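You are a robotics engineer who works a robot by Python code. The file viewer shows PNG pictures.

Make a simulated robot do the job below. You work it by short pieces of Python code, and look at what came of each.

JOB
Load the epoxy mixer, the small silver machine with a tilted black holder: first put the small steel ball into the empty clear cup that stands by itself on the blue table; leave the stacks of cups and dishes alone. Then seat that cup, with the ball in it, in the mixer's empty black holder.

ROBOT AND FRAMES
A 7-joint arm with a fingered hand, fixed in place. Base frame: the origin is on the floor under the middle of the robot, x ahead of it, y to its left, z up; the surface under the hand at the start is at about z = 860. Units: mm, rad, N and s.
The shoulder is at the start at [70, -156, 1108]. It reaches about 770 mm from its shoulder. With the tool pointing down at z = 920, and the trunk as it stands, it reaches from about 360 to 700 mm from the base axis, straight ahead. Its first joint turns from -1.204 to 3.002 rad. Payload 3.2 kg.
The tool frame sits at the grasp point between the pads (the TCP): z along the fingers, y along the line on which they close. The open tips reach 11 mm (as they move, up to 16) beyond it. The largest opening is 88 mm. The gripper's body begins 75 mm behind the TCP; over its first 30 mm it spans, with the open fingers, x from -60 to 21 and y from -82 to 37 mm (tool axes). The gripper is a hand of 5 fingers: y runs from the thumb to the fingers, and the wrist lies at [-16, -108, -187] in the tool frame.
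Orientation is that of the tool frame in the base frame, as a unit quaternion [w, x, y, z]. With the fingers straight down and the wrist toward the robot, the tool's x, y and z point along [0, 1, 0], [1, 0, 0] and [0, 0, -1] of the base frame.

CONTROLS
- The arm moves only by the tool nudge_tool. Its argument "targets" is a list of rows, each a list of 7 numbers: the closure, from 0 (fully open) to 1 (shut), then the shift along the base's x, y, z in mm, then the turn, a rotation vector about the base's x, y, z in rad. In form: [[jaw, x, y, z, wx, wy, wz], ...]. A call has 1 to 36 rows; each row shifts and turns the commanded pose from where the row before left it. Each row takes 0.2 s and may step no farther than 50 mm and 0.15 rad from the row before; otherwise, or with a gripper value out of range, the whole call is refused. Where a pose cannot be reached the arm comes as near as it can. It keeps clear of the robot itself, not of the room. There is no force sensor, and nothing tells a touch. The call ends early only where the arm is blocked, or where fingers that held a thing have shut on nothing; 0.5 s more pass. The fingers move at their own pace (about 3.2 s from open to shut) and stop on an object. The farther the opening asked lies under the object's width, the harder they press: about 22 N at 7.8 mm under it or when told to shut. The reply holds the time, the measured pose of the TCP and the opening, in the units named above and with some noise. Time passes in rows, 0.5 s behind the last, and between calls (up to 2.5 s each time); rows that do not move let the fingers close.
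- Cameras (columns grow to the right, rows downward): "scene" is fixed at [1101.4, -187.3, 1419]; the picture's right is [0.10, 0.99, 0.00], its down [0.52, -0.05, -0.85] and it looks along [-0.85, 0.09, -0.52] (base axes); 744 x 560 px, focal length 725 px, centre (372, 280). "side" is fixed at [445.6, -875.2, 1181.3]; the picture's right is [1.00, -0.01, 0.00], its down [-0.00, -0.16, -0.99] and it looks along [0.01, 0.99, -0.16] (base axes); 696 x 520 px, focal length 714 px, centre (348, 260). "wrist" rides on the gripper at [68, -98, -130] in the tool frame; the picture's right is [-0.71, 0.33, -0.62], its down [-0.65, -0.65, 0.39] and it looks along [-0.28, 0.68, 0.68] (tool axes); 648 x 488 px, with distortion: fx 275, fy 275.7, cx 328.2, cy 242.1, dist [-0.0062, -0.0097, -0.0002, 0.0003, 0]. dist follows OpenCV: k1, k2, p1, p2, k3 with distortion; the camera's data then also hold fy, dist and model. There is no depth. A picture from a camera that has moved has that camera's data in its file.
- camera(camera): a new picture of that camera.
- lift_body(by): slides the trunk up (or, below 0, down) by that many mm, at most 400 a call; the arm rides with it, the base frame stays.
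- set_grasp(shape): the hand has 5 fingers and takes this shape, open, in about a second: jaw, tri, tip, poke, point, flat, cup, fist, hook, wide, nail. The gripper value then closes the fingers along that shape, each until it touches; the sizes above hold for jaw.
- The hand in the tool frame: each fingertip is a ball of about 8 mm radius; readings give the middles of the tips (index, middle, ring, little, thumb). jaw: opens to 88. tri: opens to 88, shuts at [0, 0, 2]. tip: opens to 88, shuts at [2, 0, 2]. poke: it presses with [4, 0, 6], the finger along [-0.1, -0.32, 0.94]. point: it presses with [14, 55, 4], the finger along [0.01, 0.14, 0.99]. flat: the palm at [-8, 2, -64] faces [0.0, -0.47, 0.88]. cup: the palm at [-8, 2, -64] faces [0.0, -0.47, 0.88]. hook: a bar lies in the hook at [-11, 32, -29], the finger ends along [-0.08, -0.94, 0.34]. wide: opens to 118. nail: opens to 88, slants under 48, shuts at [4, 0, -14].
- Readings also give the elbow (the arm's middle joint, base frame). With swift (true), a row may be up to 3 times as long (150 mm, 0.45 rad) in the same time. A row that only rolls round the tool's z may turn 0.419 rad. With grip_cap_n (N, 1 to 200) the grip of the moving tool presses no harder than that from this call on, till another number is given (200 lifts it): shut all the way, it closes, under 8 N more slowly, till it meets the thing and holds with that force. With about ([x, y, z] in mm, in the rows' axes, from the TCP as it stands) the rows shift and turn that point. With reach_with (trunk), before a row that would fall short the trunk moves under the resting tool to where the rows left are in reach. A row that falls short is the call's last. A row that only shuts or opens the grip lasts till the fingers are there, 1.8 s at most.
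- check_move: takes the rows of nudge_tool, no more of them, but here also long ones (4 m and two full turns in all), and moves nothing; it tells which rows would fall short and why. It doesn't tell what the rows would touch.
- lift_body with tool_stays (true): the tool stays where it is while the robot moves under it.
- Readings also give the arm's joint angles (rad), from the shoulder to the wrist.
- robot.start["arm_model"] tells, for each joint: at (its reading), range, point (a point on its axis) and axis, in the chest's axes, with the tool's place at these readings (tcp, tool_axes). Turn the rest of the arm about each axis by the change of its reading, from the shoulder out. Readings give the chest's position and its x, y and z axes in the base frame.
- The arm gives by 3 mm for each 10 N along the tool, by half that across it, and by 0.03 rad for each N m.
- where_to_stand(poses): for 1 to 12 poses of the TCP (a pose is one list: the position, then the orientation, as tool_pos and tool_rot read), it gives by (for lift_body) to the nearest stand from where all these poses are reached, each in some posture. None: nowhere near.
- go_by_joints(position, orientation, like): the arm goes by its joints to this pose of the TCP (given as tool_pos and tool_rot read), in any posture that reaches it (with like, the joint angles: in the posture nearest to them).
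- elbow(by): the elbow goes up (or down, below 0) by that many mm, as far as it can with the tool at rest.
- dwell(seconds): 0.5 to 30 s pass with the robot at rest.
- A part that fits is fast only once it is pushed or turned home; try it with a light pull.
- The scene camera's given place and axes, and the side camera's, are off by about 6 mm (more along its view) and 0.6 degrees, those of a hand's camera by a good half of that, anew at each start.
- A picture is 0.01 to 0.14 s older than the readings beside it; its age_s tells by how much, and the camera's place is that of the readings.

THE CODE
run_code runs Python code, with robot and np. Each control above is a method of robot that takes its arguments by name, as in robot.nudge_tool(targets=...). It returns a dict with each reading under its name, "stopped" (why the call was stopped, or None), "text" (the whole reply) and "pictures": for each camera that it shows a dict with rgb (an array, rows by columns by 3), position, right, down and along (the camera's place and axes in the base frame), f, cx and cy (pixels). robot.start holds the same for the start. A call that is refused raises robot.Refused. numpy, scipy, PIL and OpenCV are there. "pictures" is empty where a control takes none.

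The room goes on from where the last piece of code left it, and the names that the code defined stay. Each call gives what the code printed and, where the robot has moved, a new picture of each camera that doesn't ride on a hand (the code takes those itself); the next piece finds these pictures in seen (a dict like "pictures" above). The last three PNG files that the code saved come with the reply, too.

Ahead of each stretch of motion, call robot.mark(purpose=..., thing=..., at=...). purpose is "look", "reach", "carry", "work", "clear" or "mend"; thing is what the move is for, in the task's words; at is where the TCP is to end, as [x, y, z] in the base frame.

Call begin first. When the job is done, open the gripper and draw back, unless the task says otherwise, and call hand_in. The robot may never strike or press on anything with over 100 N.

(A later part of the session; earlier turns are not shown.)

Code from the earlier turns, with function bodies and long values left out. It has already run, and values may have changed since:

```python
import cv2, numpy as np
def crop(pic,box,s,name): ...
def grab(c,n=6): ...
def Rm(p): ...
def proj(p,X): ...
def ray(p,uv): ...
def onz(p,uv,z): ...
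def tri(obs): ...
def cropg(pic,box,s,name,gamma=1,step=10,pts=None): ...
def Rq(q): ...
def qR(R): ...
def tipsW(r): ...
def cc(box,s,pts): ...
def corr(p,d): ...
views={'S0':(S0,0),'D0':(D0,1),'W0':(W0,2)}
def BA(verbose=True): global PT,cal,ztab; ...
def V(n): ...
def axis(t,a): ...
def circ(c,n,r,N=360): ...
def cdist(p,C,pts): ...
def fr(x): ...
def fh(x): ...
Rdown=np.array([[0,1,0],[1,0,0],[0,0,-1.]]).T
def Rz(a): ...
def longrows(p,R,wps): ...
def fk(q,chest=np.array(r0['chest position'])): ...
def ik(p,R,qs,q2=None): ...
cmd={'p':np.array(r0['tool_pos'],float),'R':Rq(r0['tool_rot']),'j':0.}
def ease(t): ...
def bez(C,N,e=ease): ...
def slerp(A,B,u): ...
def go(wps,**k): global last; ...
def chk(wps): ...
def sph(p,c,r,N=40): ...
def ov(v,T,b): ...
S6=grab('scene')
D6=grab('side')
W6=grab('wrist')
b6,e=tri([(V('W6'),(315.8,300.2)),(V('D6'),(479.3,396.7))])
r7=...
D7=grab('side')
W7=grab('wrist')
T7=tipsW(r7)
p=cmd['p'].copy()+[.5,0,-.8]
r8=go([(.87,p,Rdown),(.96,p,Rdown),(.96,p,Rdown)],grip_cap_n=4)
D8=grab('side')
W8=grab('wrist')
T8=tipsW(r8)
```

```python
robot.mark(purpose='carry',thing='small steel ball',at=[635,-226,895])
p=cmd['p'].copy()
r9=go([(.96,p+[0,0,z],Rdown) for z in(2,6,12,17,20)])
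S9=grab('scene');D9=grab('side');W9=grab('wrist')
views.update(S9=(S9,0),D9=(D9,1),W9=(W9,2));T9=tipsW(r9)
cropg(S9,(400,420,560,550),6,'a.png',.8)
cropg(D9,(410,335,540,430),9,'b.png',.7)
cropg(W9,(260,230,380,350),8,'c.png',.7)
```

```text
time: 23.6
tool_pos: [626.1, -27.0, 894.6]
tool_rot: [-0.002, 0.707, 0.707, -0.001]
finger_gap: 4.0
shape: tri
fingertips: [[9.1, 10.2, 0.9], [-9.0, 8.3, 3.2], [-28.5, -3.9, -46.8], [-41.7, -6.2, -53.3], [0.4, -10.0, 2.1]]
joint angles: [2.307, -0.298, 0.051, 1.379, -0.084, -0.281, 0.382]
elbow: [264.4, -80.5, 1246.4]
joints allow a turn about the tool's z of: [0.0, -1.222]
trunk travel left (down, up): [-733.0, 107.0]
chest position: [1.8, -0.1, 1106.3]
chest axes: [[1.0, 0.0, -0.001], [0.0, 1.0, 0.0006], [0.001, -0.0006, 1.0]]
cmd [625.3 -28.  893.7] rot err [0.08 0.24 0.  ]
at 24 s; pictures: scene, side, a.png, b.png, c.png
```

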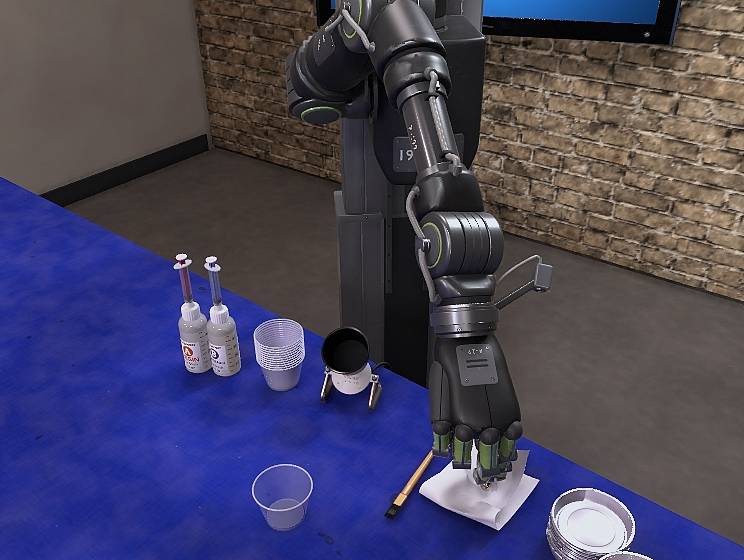

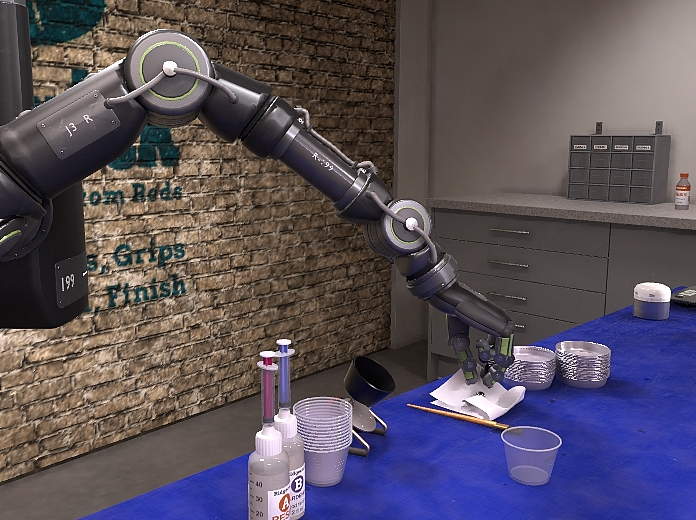

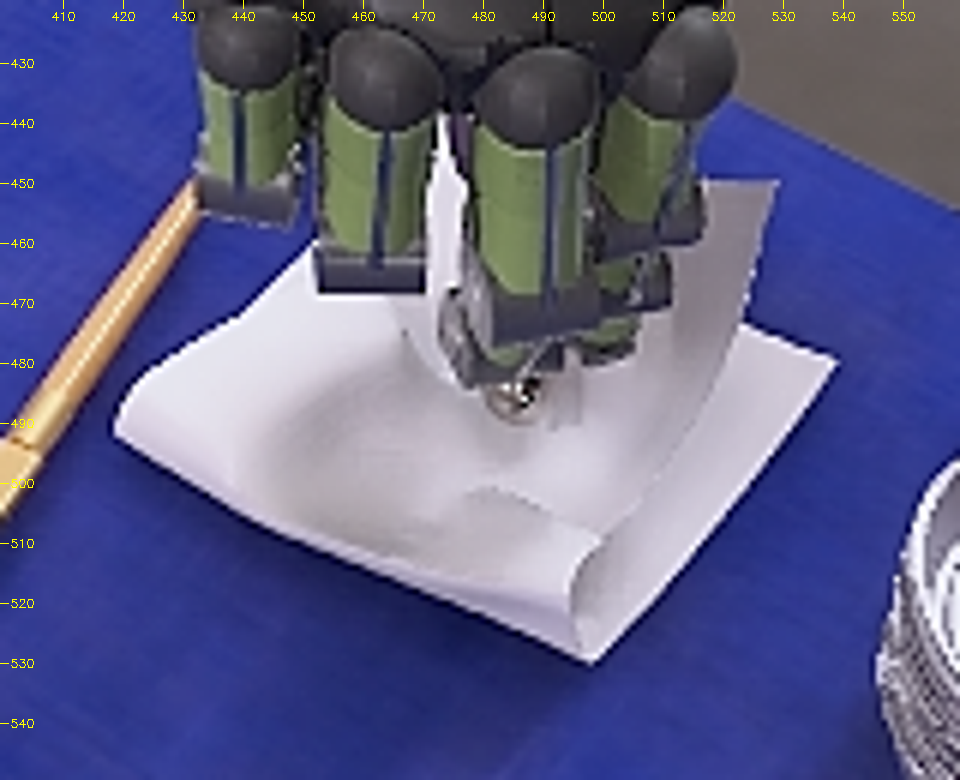

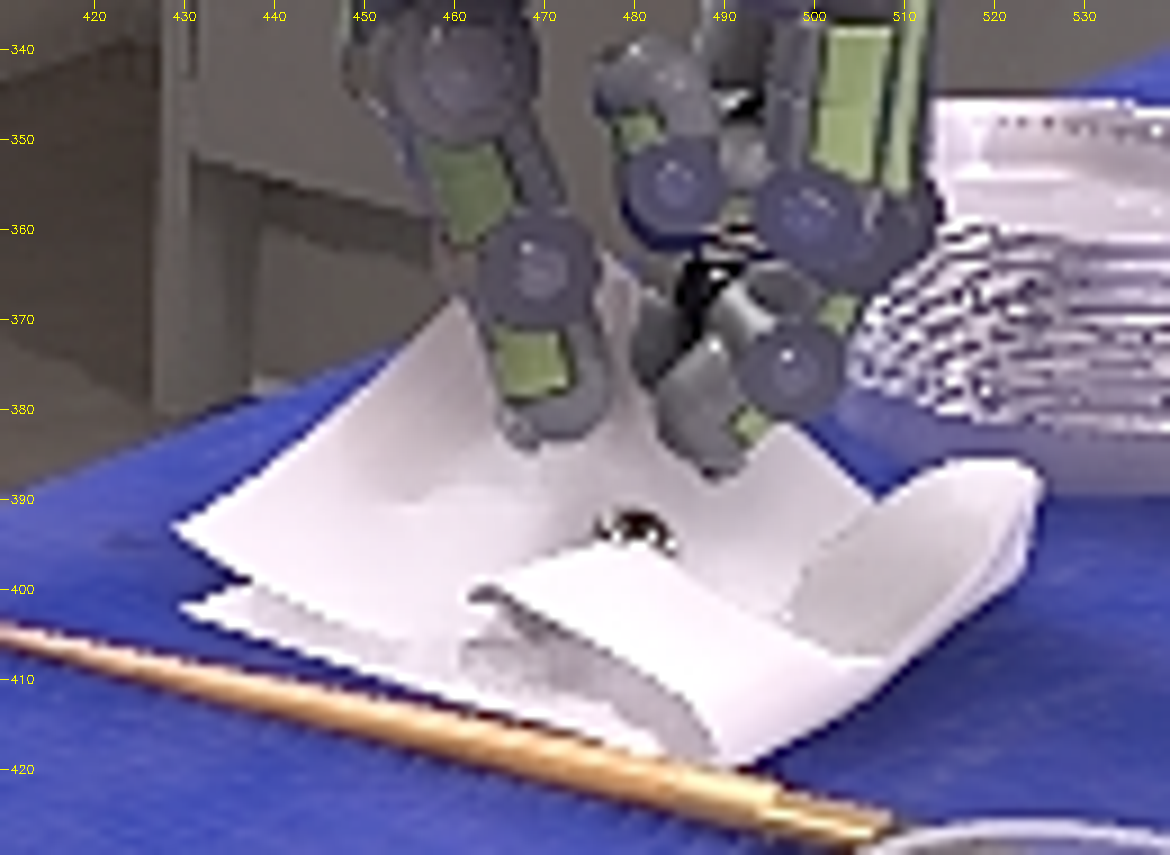

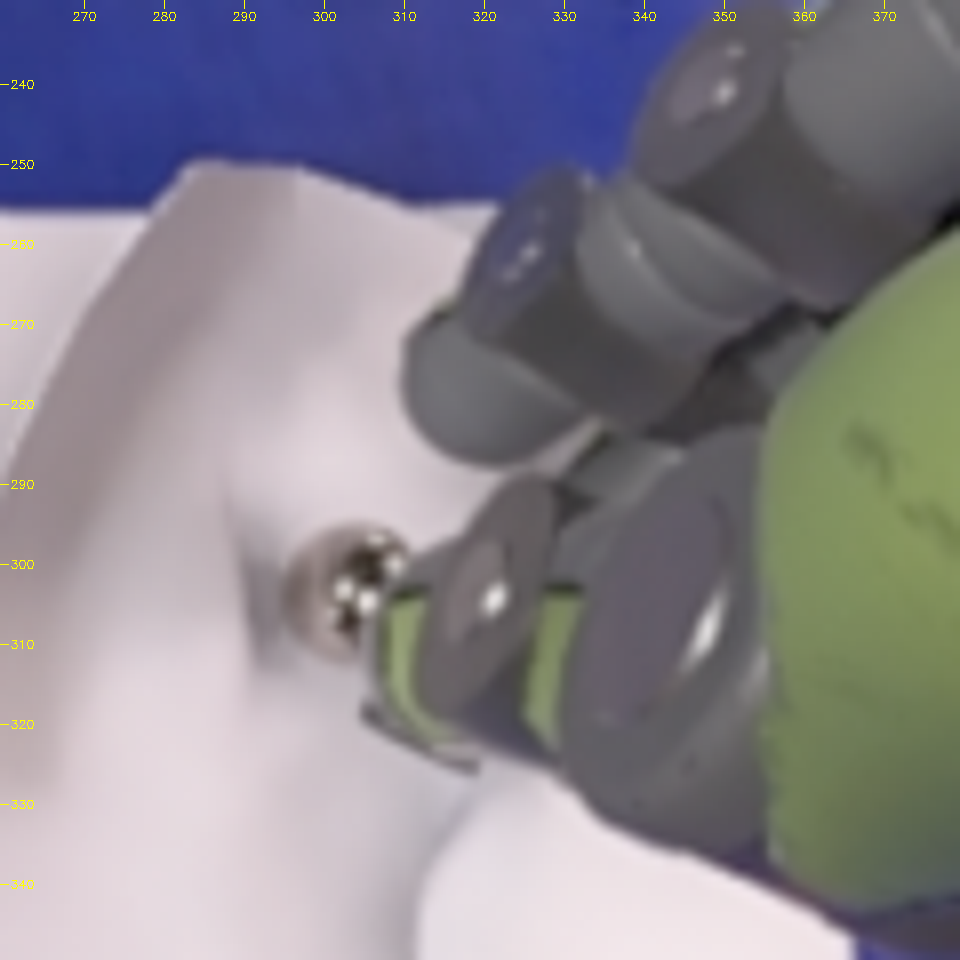

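```python
b9,e=tri([(V('W9'),(303.4,303.7)),(V('D9'),(480.0,396.2)),(V('S9'),(485.3,484.2))]);print(b9,e)
robot.mark(purpose='mend',thing='small steel ball',at=[float(b9[0]-1),float(b9[1]+1.5),873])
tgt=np.array([b9[0]-1.2,b9[1]+1.0,872.0]);p=cmd['p'].copy()
r10=go([(.83,p+(tgt-p)*[a,a,u],Rdown) for a,u in((.3,.04),(.7,.15),(1,.35),(1,.6),(1,.8),(1,.94),(1,1))])
D10=grab('side');W10=grab('wrist')
views.update(D10=(D10,1),W10=(W10,2));T10=tipsW(r10);print(T10)
cropg(D10,(410,345,540,430),9,'b.png',.8,pts=ov('D10',T10[[0,1,4]],b9))
cropg(W10,(270,230,380,350),9,'c.png',.7,pts=ov('W10',T10[[0,1,4]],b9))
```

```text
[627.29 -26.54 868.06] [array([0.2, 1.5]), array([ 0.4, -0.1]), array([0.8, 0.2])]
time: 25.3
tool_pos: [627.5, -22.9, 872.5]
tool_rot: [-0.001, 0.707, 0.707, 0.001]
finger_gap: 15.9
shape: tri
fingertips: [[8.7, 15.5, 2.4], [-9.2, 14.4, 3.1], [-28.5, -3.9, -46.8], [-41.7, -6.2, -53.3], [0.6, -16.2, 2.3]]
joint angles: [2.248, -0.318, 0.03, 1.358, -0.08, -0.241, 0.396]
elbow: [272.8, -78.0, 1235.2]
joints allow a turn about the tool's z of: [0.0, -1.222]
trunk travel left (down, up): [-733.0, 107.0]
chest position: [1.6, 0.1, 1106.3]
chest axes: [[1.0, 0.0001, -0.0008], [-0.0001, 1.0, 0.0004], [0.0008, -0.0004, 1.0]]
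cmd [626.09 -25.54 872.  ] rot err [0.16 0.   0.  ]
[[643.   -14.19 870.12]
 [641.9  -32.09 869.37]
 [623.6  -51.53 919.22]
 [621.3  -64.75 925.68]
 [611.3  -22.29 870.2 ]]
at 26 s; pictures: scene, side, b.png, c.png
```

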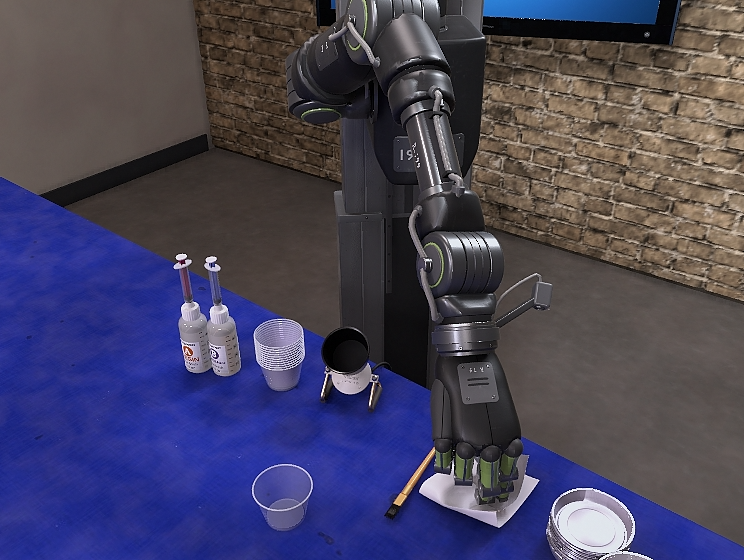

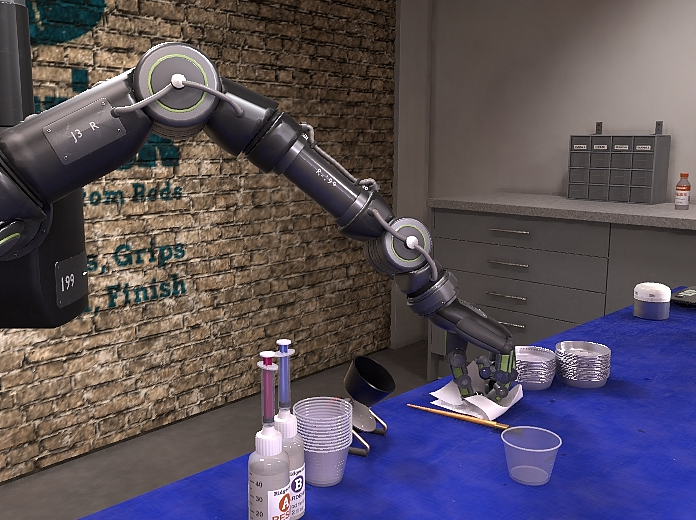

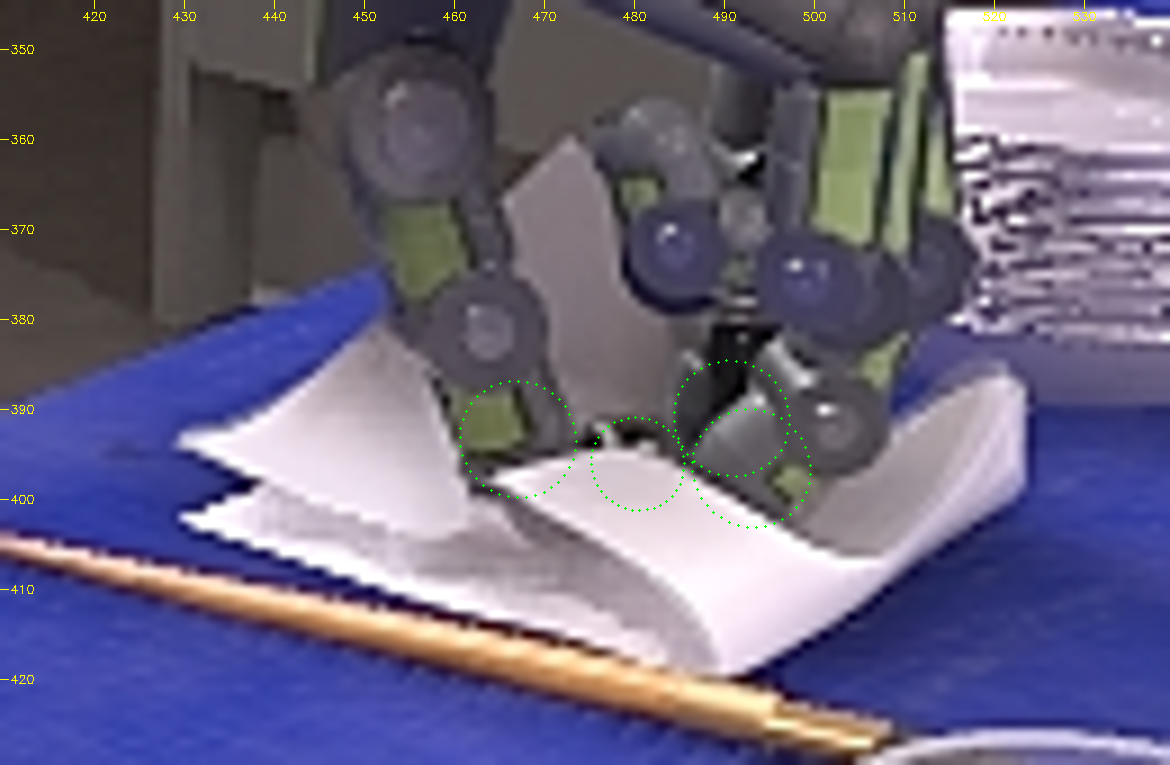

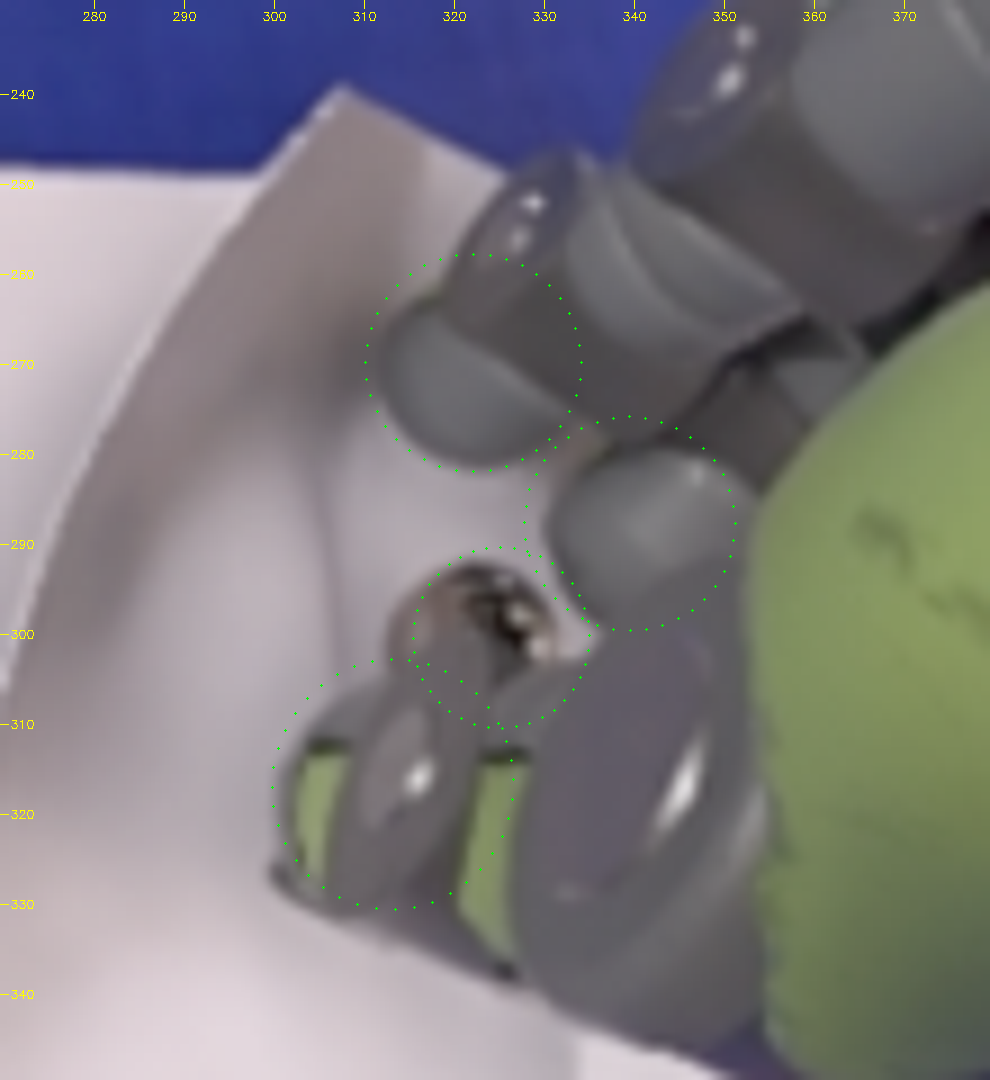

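```python
b10=onz(V('W10'),(322.3,301.3),867.8);print(b10)
p=cmd['p'].copy()
r11=go([(1.,p,Rdown),(1.,p,Rdown)],grip_cap_n=5)
D11=grab('side');W11=grab('wrist')
views.update(D11=(D11,1),W11=(W11,2));T11=tipsW(r11);print(T11,np.linalg.norm(T11[:2]-T11[4],axis=1))
cropg(D11,(410,345,540,430),9,'b.png',.8)
cropg(W11,(270,230,380,350),9,'c.png',.7)
```

```text
[625.42 -25.03 867.8 ]
time: 28.8
tool_pos: [628.0, -26.0, 874.6]
tool_rot: [0.001, 0.707, 0.707, 0.001]
finger_gap: 0.0
shape: tri
fingertips: [[8.3, -0.6, -1.9], [-8.6, 10.2, 4.4], [-27.8, -4.0, -51.4], [-41.8, -6.1, -56.7], [-0.3, -10.2, 3.7]]
joint angles: [2.25, -0.318, 0.028, 1.358, -0.08, -0.241, 0.396]
elbow: [272.8, -78.0, 1235.2]
joints allow a turn about the tool's z of: [0.0, -1.222]
trunk travel left (down, up): [-733.0, 107.0]
chest position: [1.2, -0.1, 1106.3]
chest axes: [[1.0, 0.0, -0.0005], [0.0, 1.0, 0.0005], [0.0005, -0.0005, 1.0]]
cmd [626.09 -25.54 872.  ] rot err [ 0.   -0.16  0.  ]
[[627.39 -17.7  876.5 ]
 [638.21 -34.6  870.23]
 [623.85 -53.8  925.99]
 [621.74 -67.8  931.28]
 [617.81 -26.3  870.87]] [14.05 22.03]
at 29 s; pictures: scene, side, b.png, c.png
```

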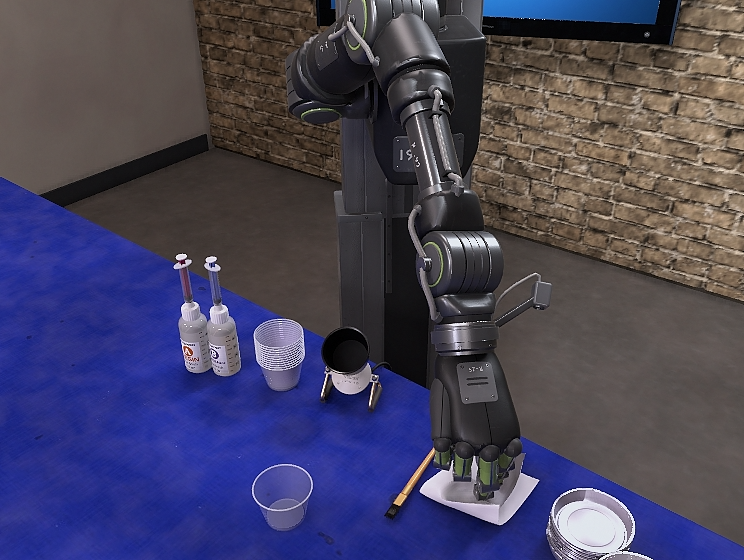

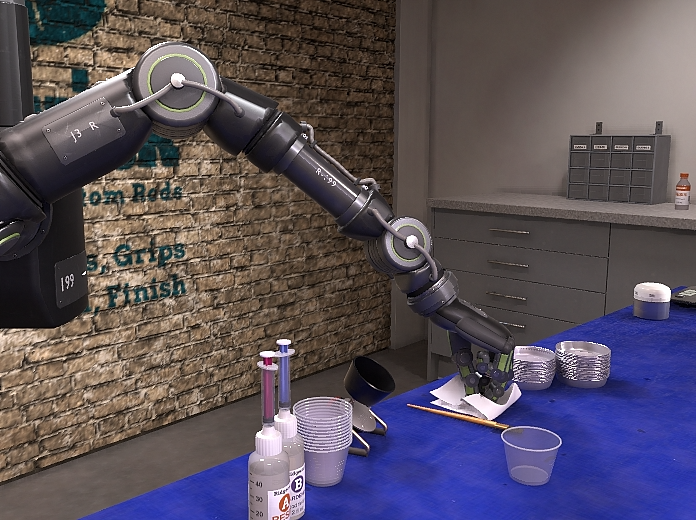

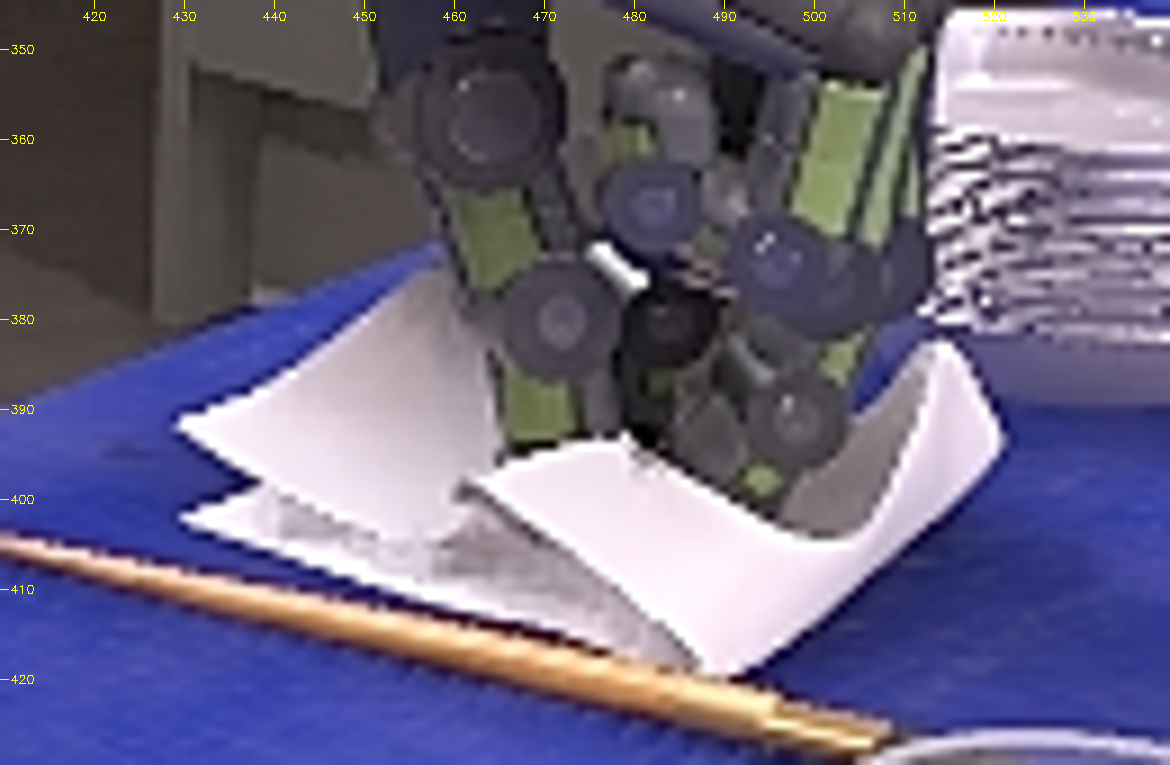

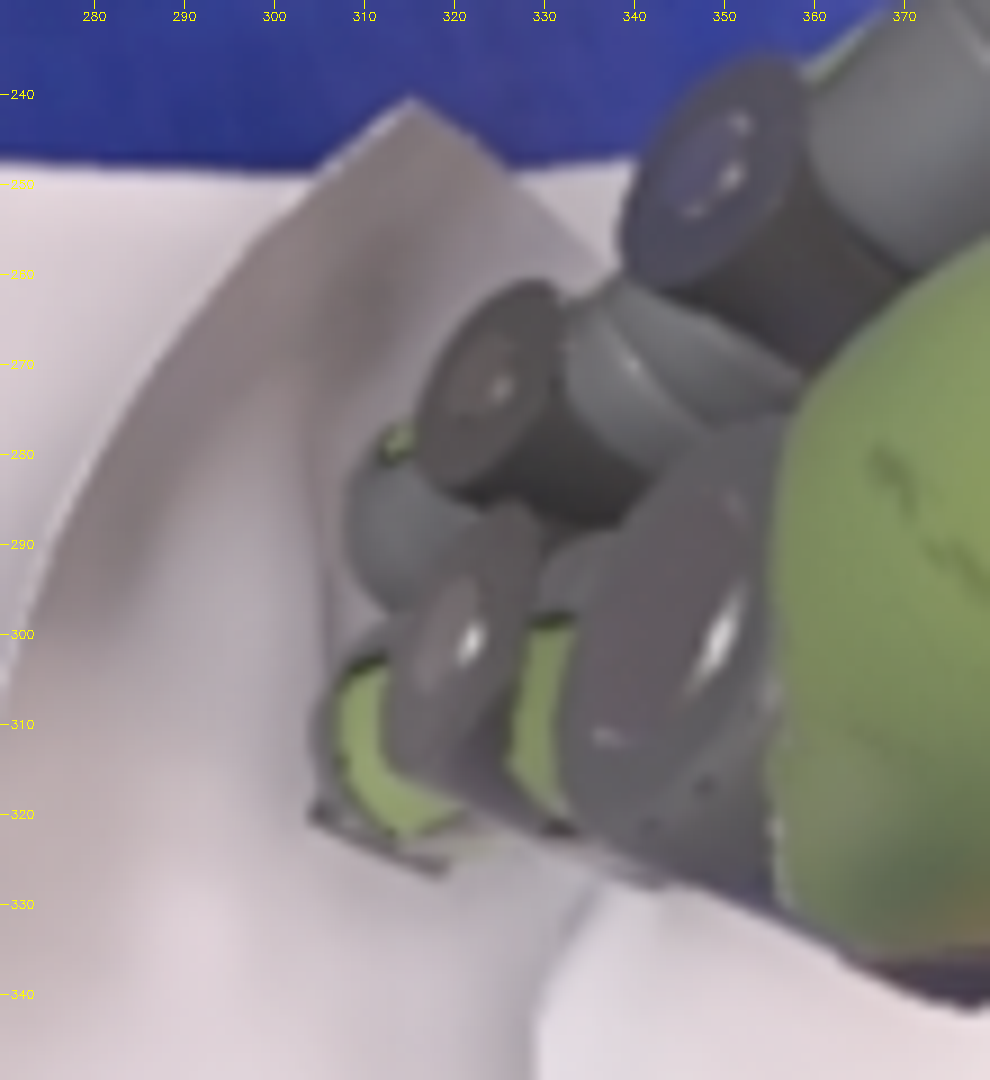

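```python
robot.mark(purpose='carry',thing='small steel ball',at=[635,-226,895])
p=cmd['p'].copy()
r12=go([(1.,p+[0,0,z],Rdown) for z in(2,6,12,18,22)])
S12=grab('scene');D12=grab('side');W12=grab('wrist')
views.update(S12=(S12,0),D12=(D12,1),W12=(W12,2));T12=tipsW(r12)
cropg(S12,(400,420,560,550),6,'a.png',.8)
cropg(D12,(410,335,540,430),9,'b.png',.7)
cropg(W12,(230,220,400,410),6,'c.png',.7)
```

```text
time: 30.5
tool_pos: [624.1, -25.1, 892.4]
tool_rot: [-0.001, 0.707, 0.707, 0.0]
finger_gap: 0.0
shape: tri
fingertips: [[8.9, 2.6, -1.4], [-10.3, 4.2, 3.4], [-28.3, -2.9, -54.2], [-41.6, -5.8, -58.6], [0.1, -5.4, 2.2]]
joint angles: [2.307, -0.305, 0.049, 1.381, -0.079, -0.278, 0.386]
elbow: [263.1, -79.4, 1245.1]
joints allow a turn about the tool's z of: [0.0, -1.222]
trunk travel left (down, up): [-733.0, 107.0]
chest position: [1.8, -0.1, 1106.3]
chest axes: [[1.0, 0.0, -0.001], [0.0, 1.0, 0.0005], [0.001, -0.0005, 1.0]]
cmd [626.09 -25.54 894.  ] rot err [0.08 0.08 0.  ]
at 31 s; pictures: scene, side, a.png, b.png, c.png
```

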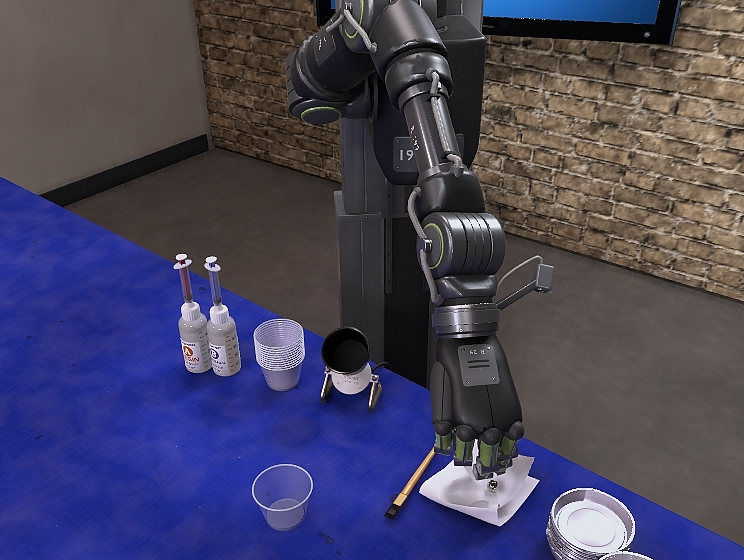

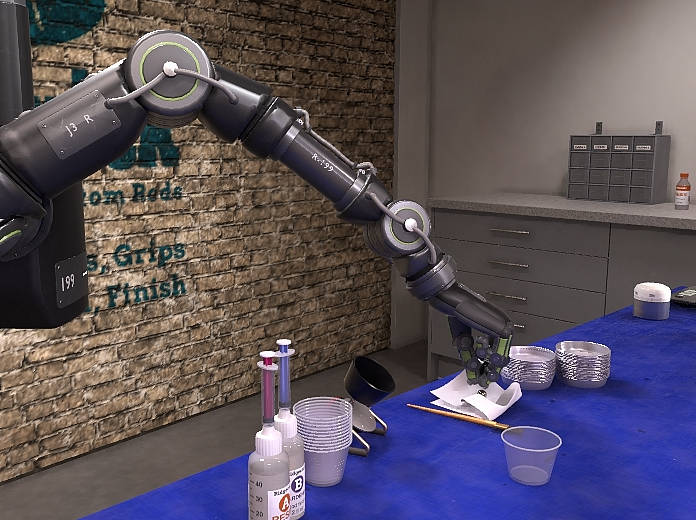

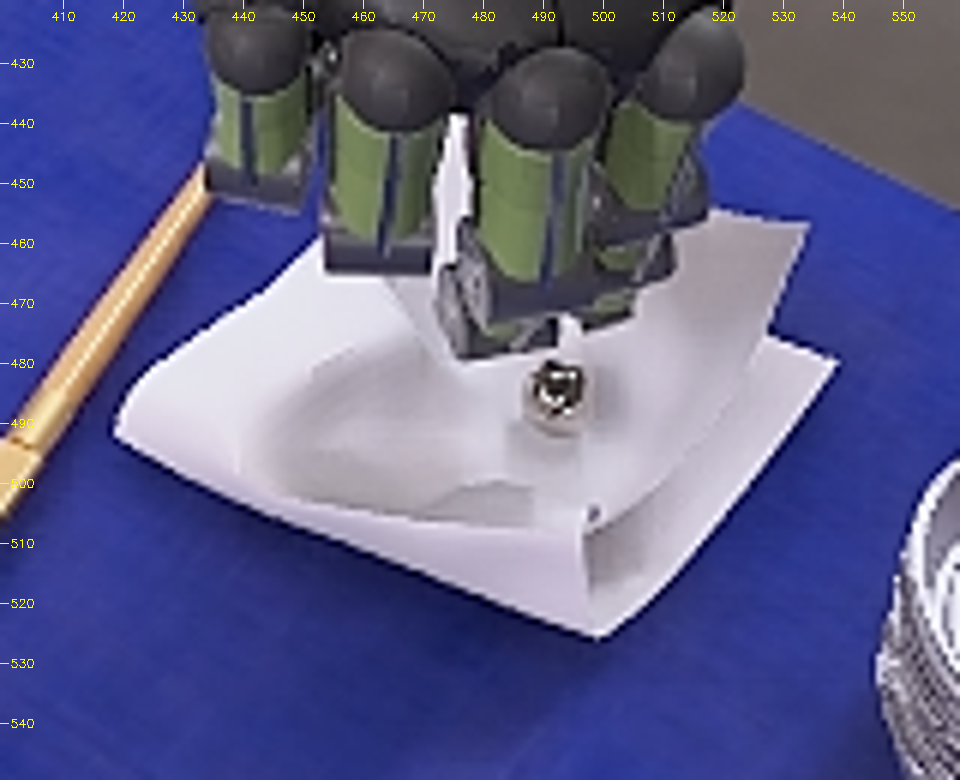

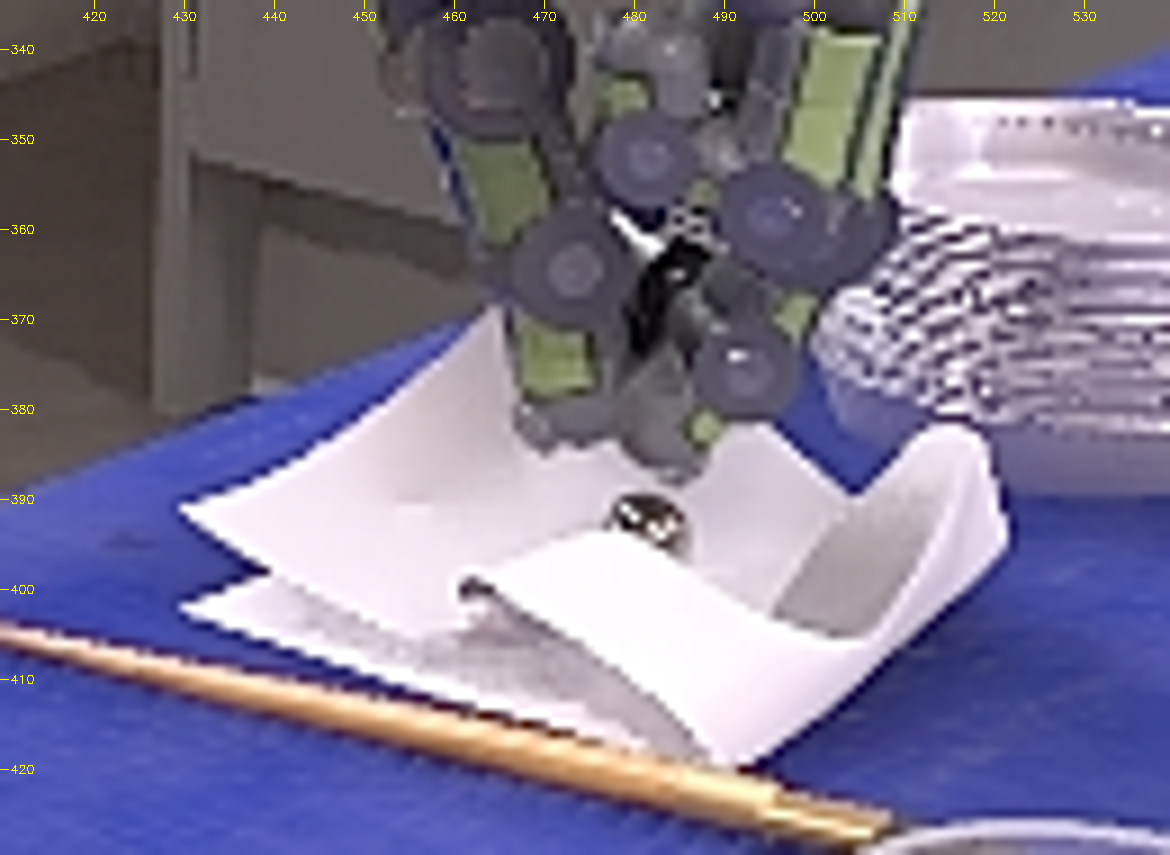

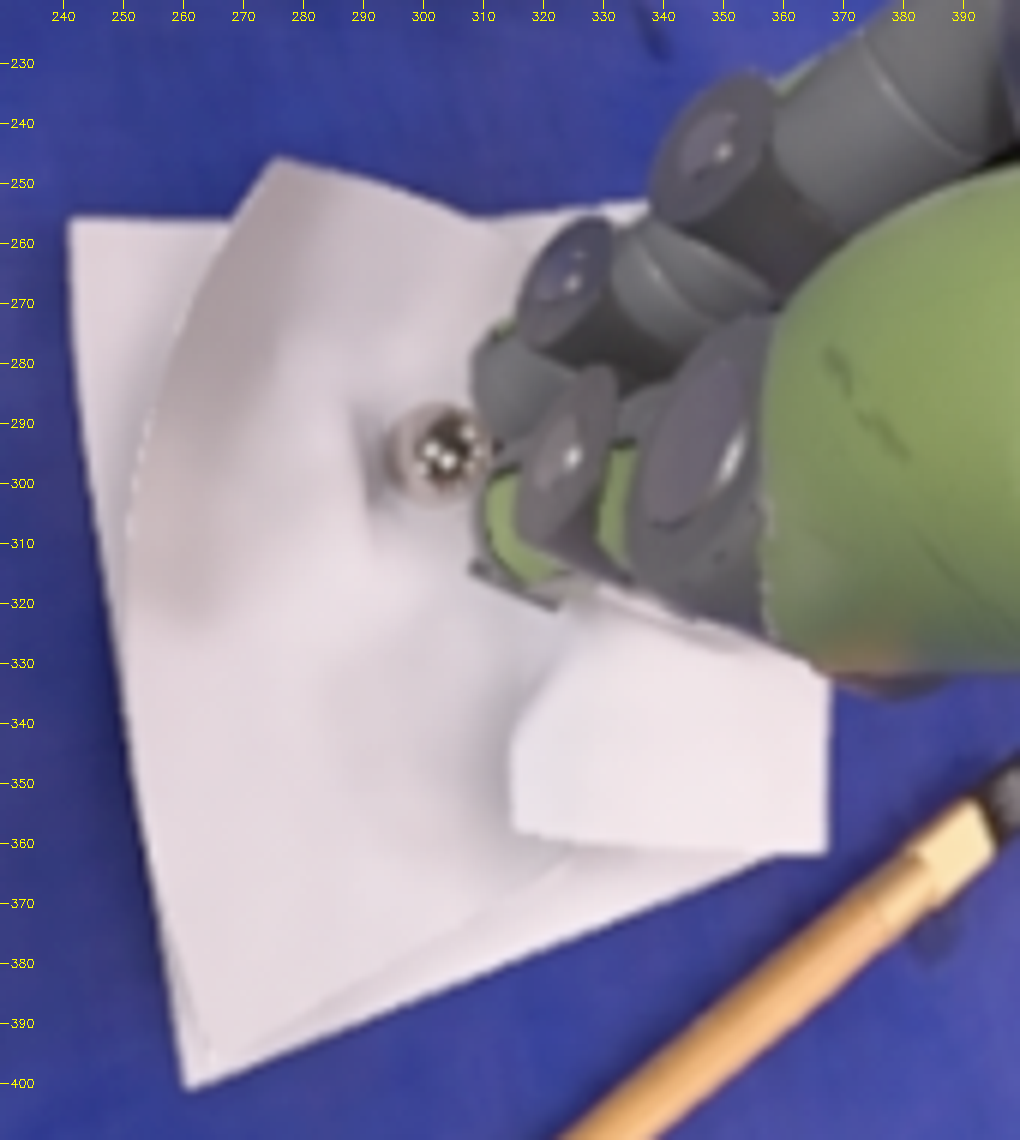

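```python
b12,e=tri([(V('W12'),(303.0,295.0)),(V('D12'),(481.4,394.3)),(V('S12'),(492.6,485.8))]);print(b12,e)
robot.mark(purpose='mend',thing='small steel ball',at=[float(b12[0]),float(b12[1]-2),872])
r=robot.set_grasp(shape='tip');print(r['text'])
tgt=np.array([b12[0]-.3,b12[1]-2.3,888.]);p=cmd['p'].copy()
r13=go([(.79*u,p+(tgt-p)*ease(u),Rdown) for u in np.arange(1,14)/13])
S13=grab('scene');D13=grab('side');W13=grab('wrist')
views.update(S13=(S13,0),D13=(D13,1),W13=(W13,2));T13=tipsW(r13);print(T13)
cropg(S13,(450,420,540,520),9,'a.png',.8,pts=ov('S13',T13[[0,4]],b12))
cropg(D13,(430,345,530,420),10,'b.png',.7,pts=ov('D13',T13[[0,4]],b12))
cropg(W13,(270,230,380,350),9,'c.png',.7,pts=ov('W13',T13[[0,4]],b12))
```

```text
[630.04 -20.66 868.35] [array([-0.3,  0.4]), array([ 0.2, -0.1]), array([ 0., -0.])]
time: 31.9
tool_pos: [624.2, -25.2, 892.3]
tool_rot: [-0.001, 0.707, 0.707, 0.0]
finger_gap: 80.7
shape: tip
fingertips: [[2.4, 44.3, 0.2], [-10.4, -2.5, -38.1], [-28.5, -5.0, -48.7], [-41.2, -6.7, -52.7], [-0.8, -48.1, 3.7]]
joint angles: [2.307, -0.305, 0.049, 1.381, -0.079, -0.278, 0.386]
elbow: [263.1, -79.4, 1245.1]
trunk travel left (down, up): [-733.0, 107.0]
chest position: [1.8, -0.1, 1106.3]
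chest axes: [[1.0, 0.0, -0.001], [0.0, 1.0, 0.0005], [0.001, -0.0005, 1.0]]
time: 37.9
tool_pos: [630.5, -22.1, 888.4]
tool_rot: [-0.001, 0.707, 0.707, 0.0]
finger_gap: 20.0
shape: tip
fingertips: [[2.6, 17.0, 2.2], [-9.4, -1.5, -40.3], [-28.2, -3.7, -47.3], [-41.2, -6.7, -52.7], [-0.8, -17.9, 2.6]]
joint angles: [2.271, -0.314, 0.038, 1.335, -0.079, -0.288, 0.391]
elbow: [272.2, -78.9, 1236.2]
joints allow a turn about the tool's z of: [0.0, -1.222]
trunk travel left (down, up): [-733.0, 107.0]
chest position: [1.9, -0.1, 1106.3]
chest axes: [[1.0, 0.0, -0.0011], [0.0, 1.0, 0.0005], [0.0011, -0.0005, 1.0]]
cmd [629.74 -22.96 888.  ] rot err [0.08 0.08 0.  ]
[[647.5  -19.5  886.18]
 [629.06 -31.56 928.69]
 [626.87 -50.37 935.67]
 [623.87 -63.37 941.05]
 [612.6  -22.9  885.82]]
at 38 s; pictures: scene, side, a.png, b.png, c.png
```

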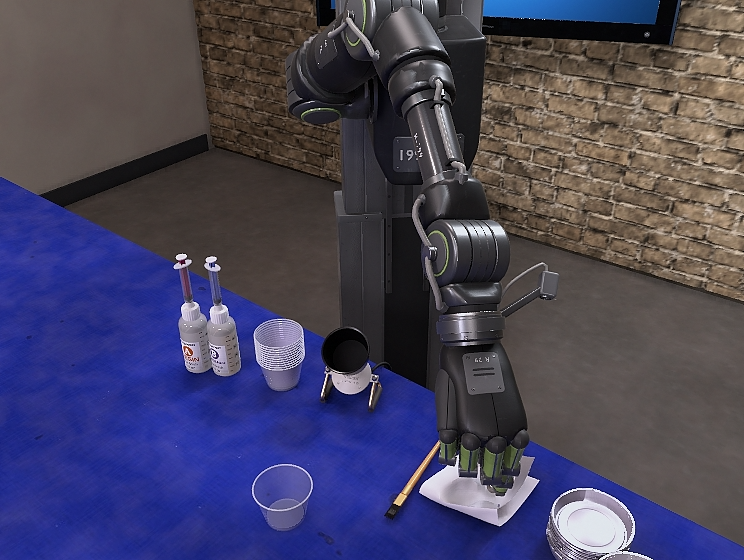

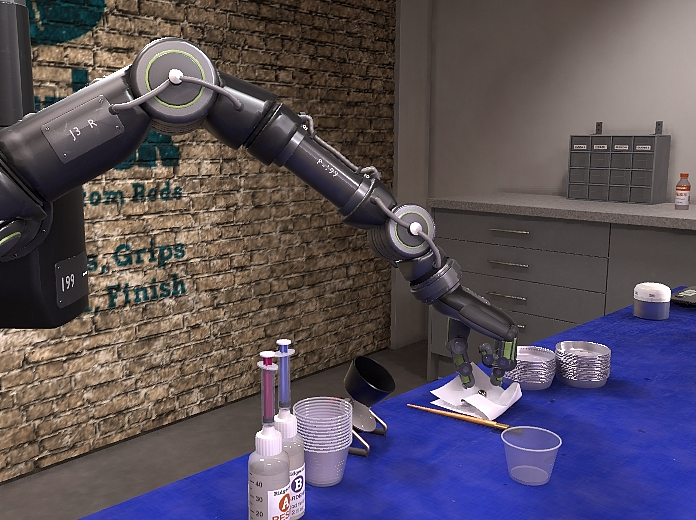

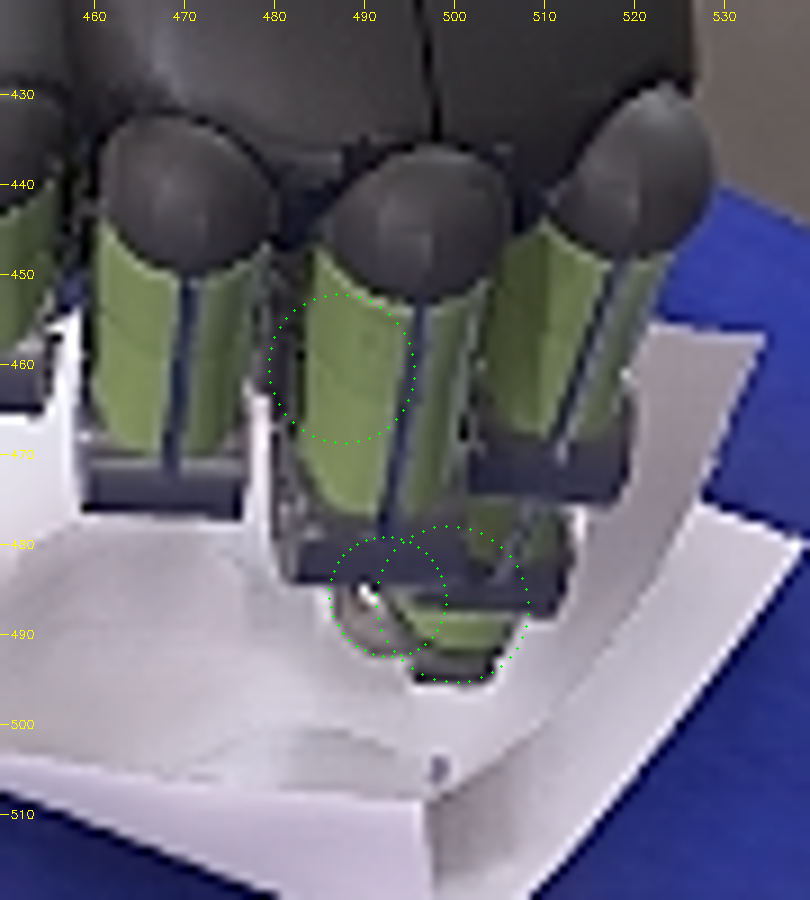

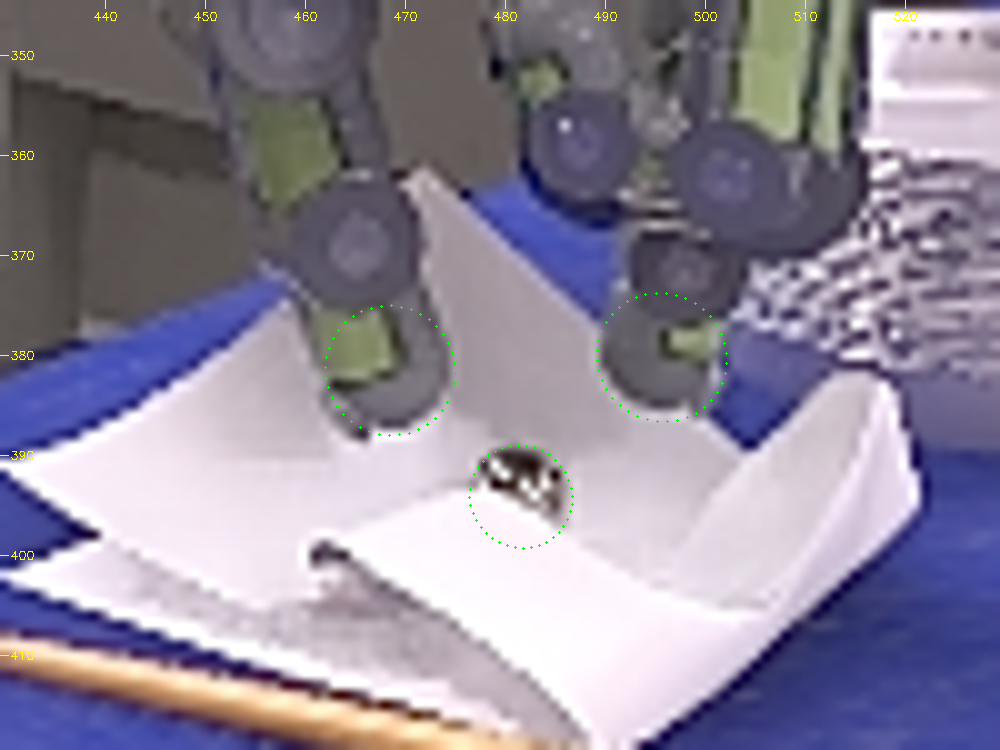

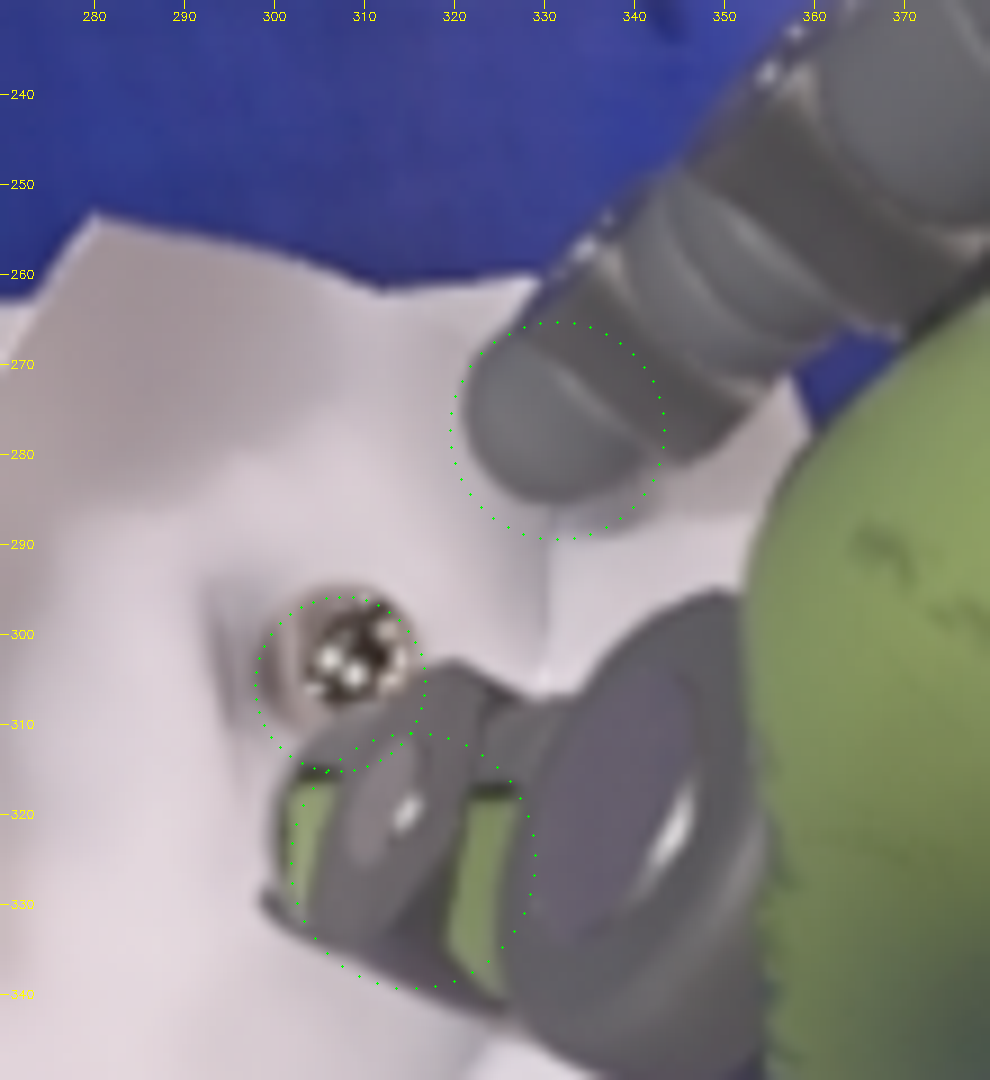

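```python
tgt=cmd['p']+[0,.5,-16.7];p=cmd['p'].copy()
r14=go([(.79,p+(tgt-p)*ease(u),Rdown) for u in np.arange(1,6)/5])
S14=grab('scene');D14=grab('side');W14=grab('wrist')
views.update(S14=(S14,0),D14=(D14,1),W14=(W14,2));T14=tipsW(r14);print(T14)
print(W14['position']-W13['position'],fk(np.array(r14['joint angles']))[0]-fk(np.array(r13['joint angles']))[0])
cropg(S14,(450,430,540,530),9,'a.png',.8,pts=ov('S14',T14[[0,4]],b12))
cropg(D14,(430,345,530,420),10,'b.png',.7,pts=ov('D14',T14[[0,4]],b12))
cropg(W14,(270,230,380,350),9,'c.png',.7,pts=ov('W14',T14[[0,4]],b12))
```

```text
time: 39.4
tool_pos: [630.4, -21.7, 871.4]
tool_rot: [-0.001, 0.708, 0.706, 0.0]
finger_gap: 21.3
shape: tip
fingertips: [[2.6, 17.0, 2.2], [-9.4, -1.5, -40.3], [-28.2, -3.7, -47.3], [-41.2, -6.7, -52.7], [0.7, -18.1, 1.9]]
joint angles: [2.232, -0.325, 0.026, 1.326, -0.077, -0.26, 0.4]
elbow: [271.7, -76.1, 1229.2]
joints allow a turn about the tool's z of: [0.0, -1.222]
trunk travel left (down, up): [-733.0, 107.0]
chest position: [1.3, 0.1, 1106.3]
chest axes: [[1.0, 0.0, -0.0005], [0.0, 1.0, 0.0003], [0.0005, -0.0003, 1.0]]
cmd [629.74 -22.46 871.3 ] rot err [ 0.08  0.08 -0.16]
[[647.4  -19.14 869.18]
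 [628.93 -31.15 911.69]
 [626.69 -49.96 918.67]
 [623.66 -62.96 924.05]
 [612.3  -20.95 869.53]]
[ -2.2   0.3 -15.5] [ -0.4    1.29 -15.65]
at 40 s; pictures: scene, side, a.png, b.png, c.png
```

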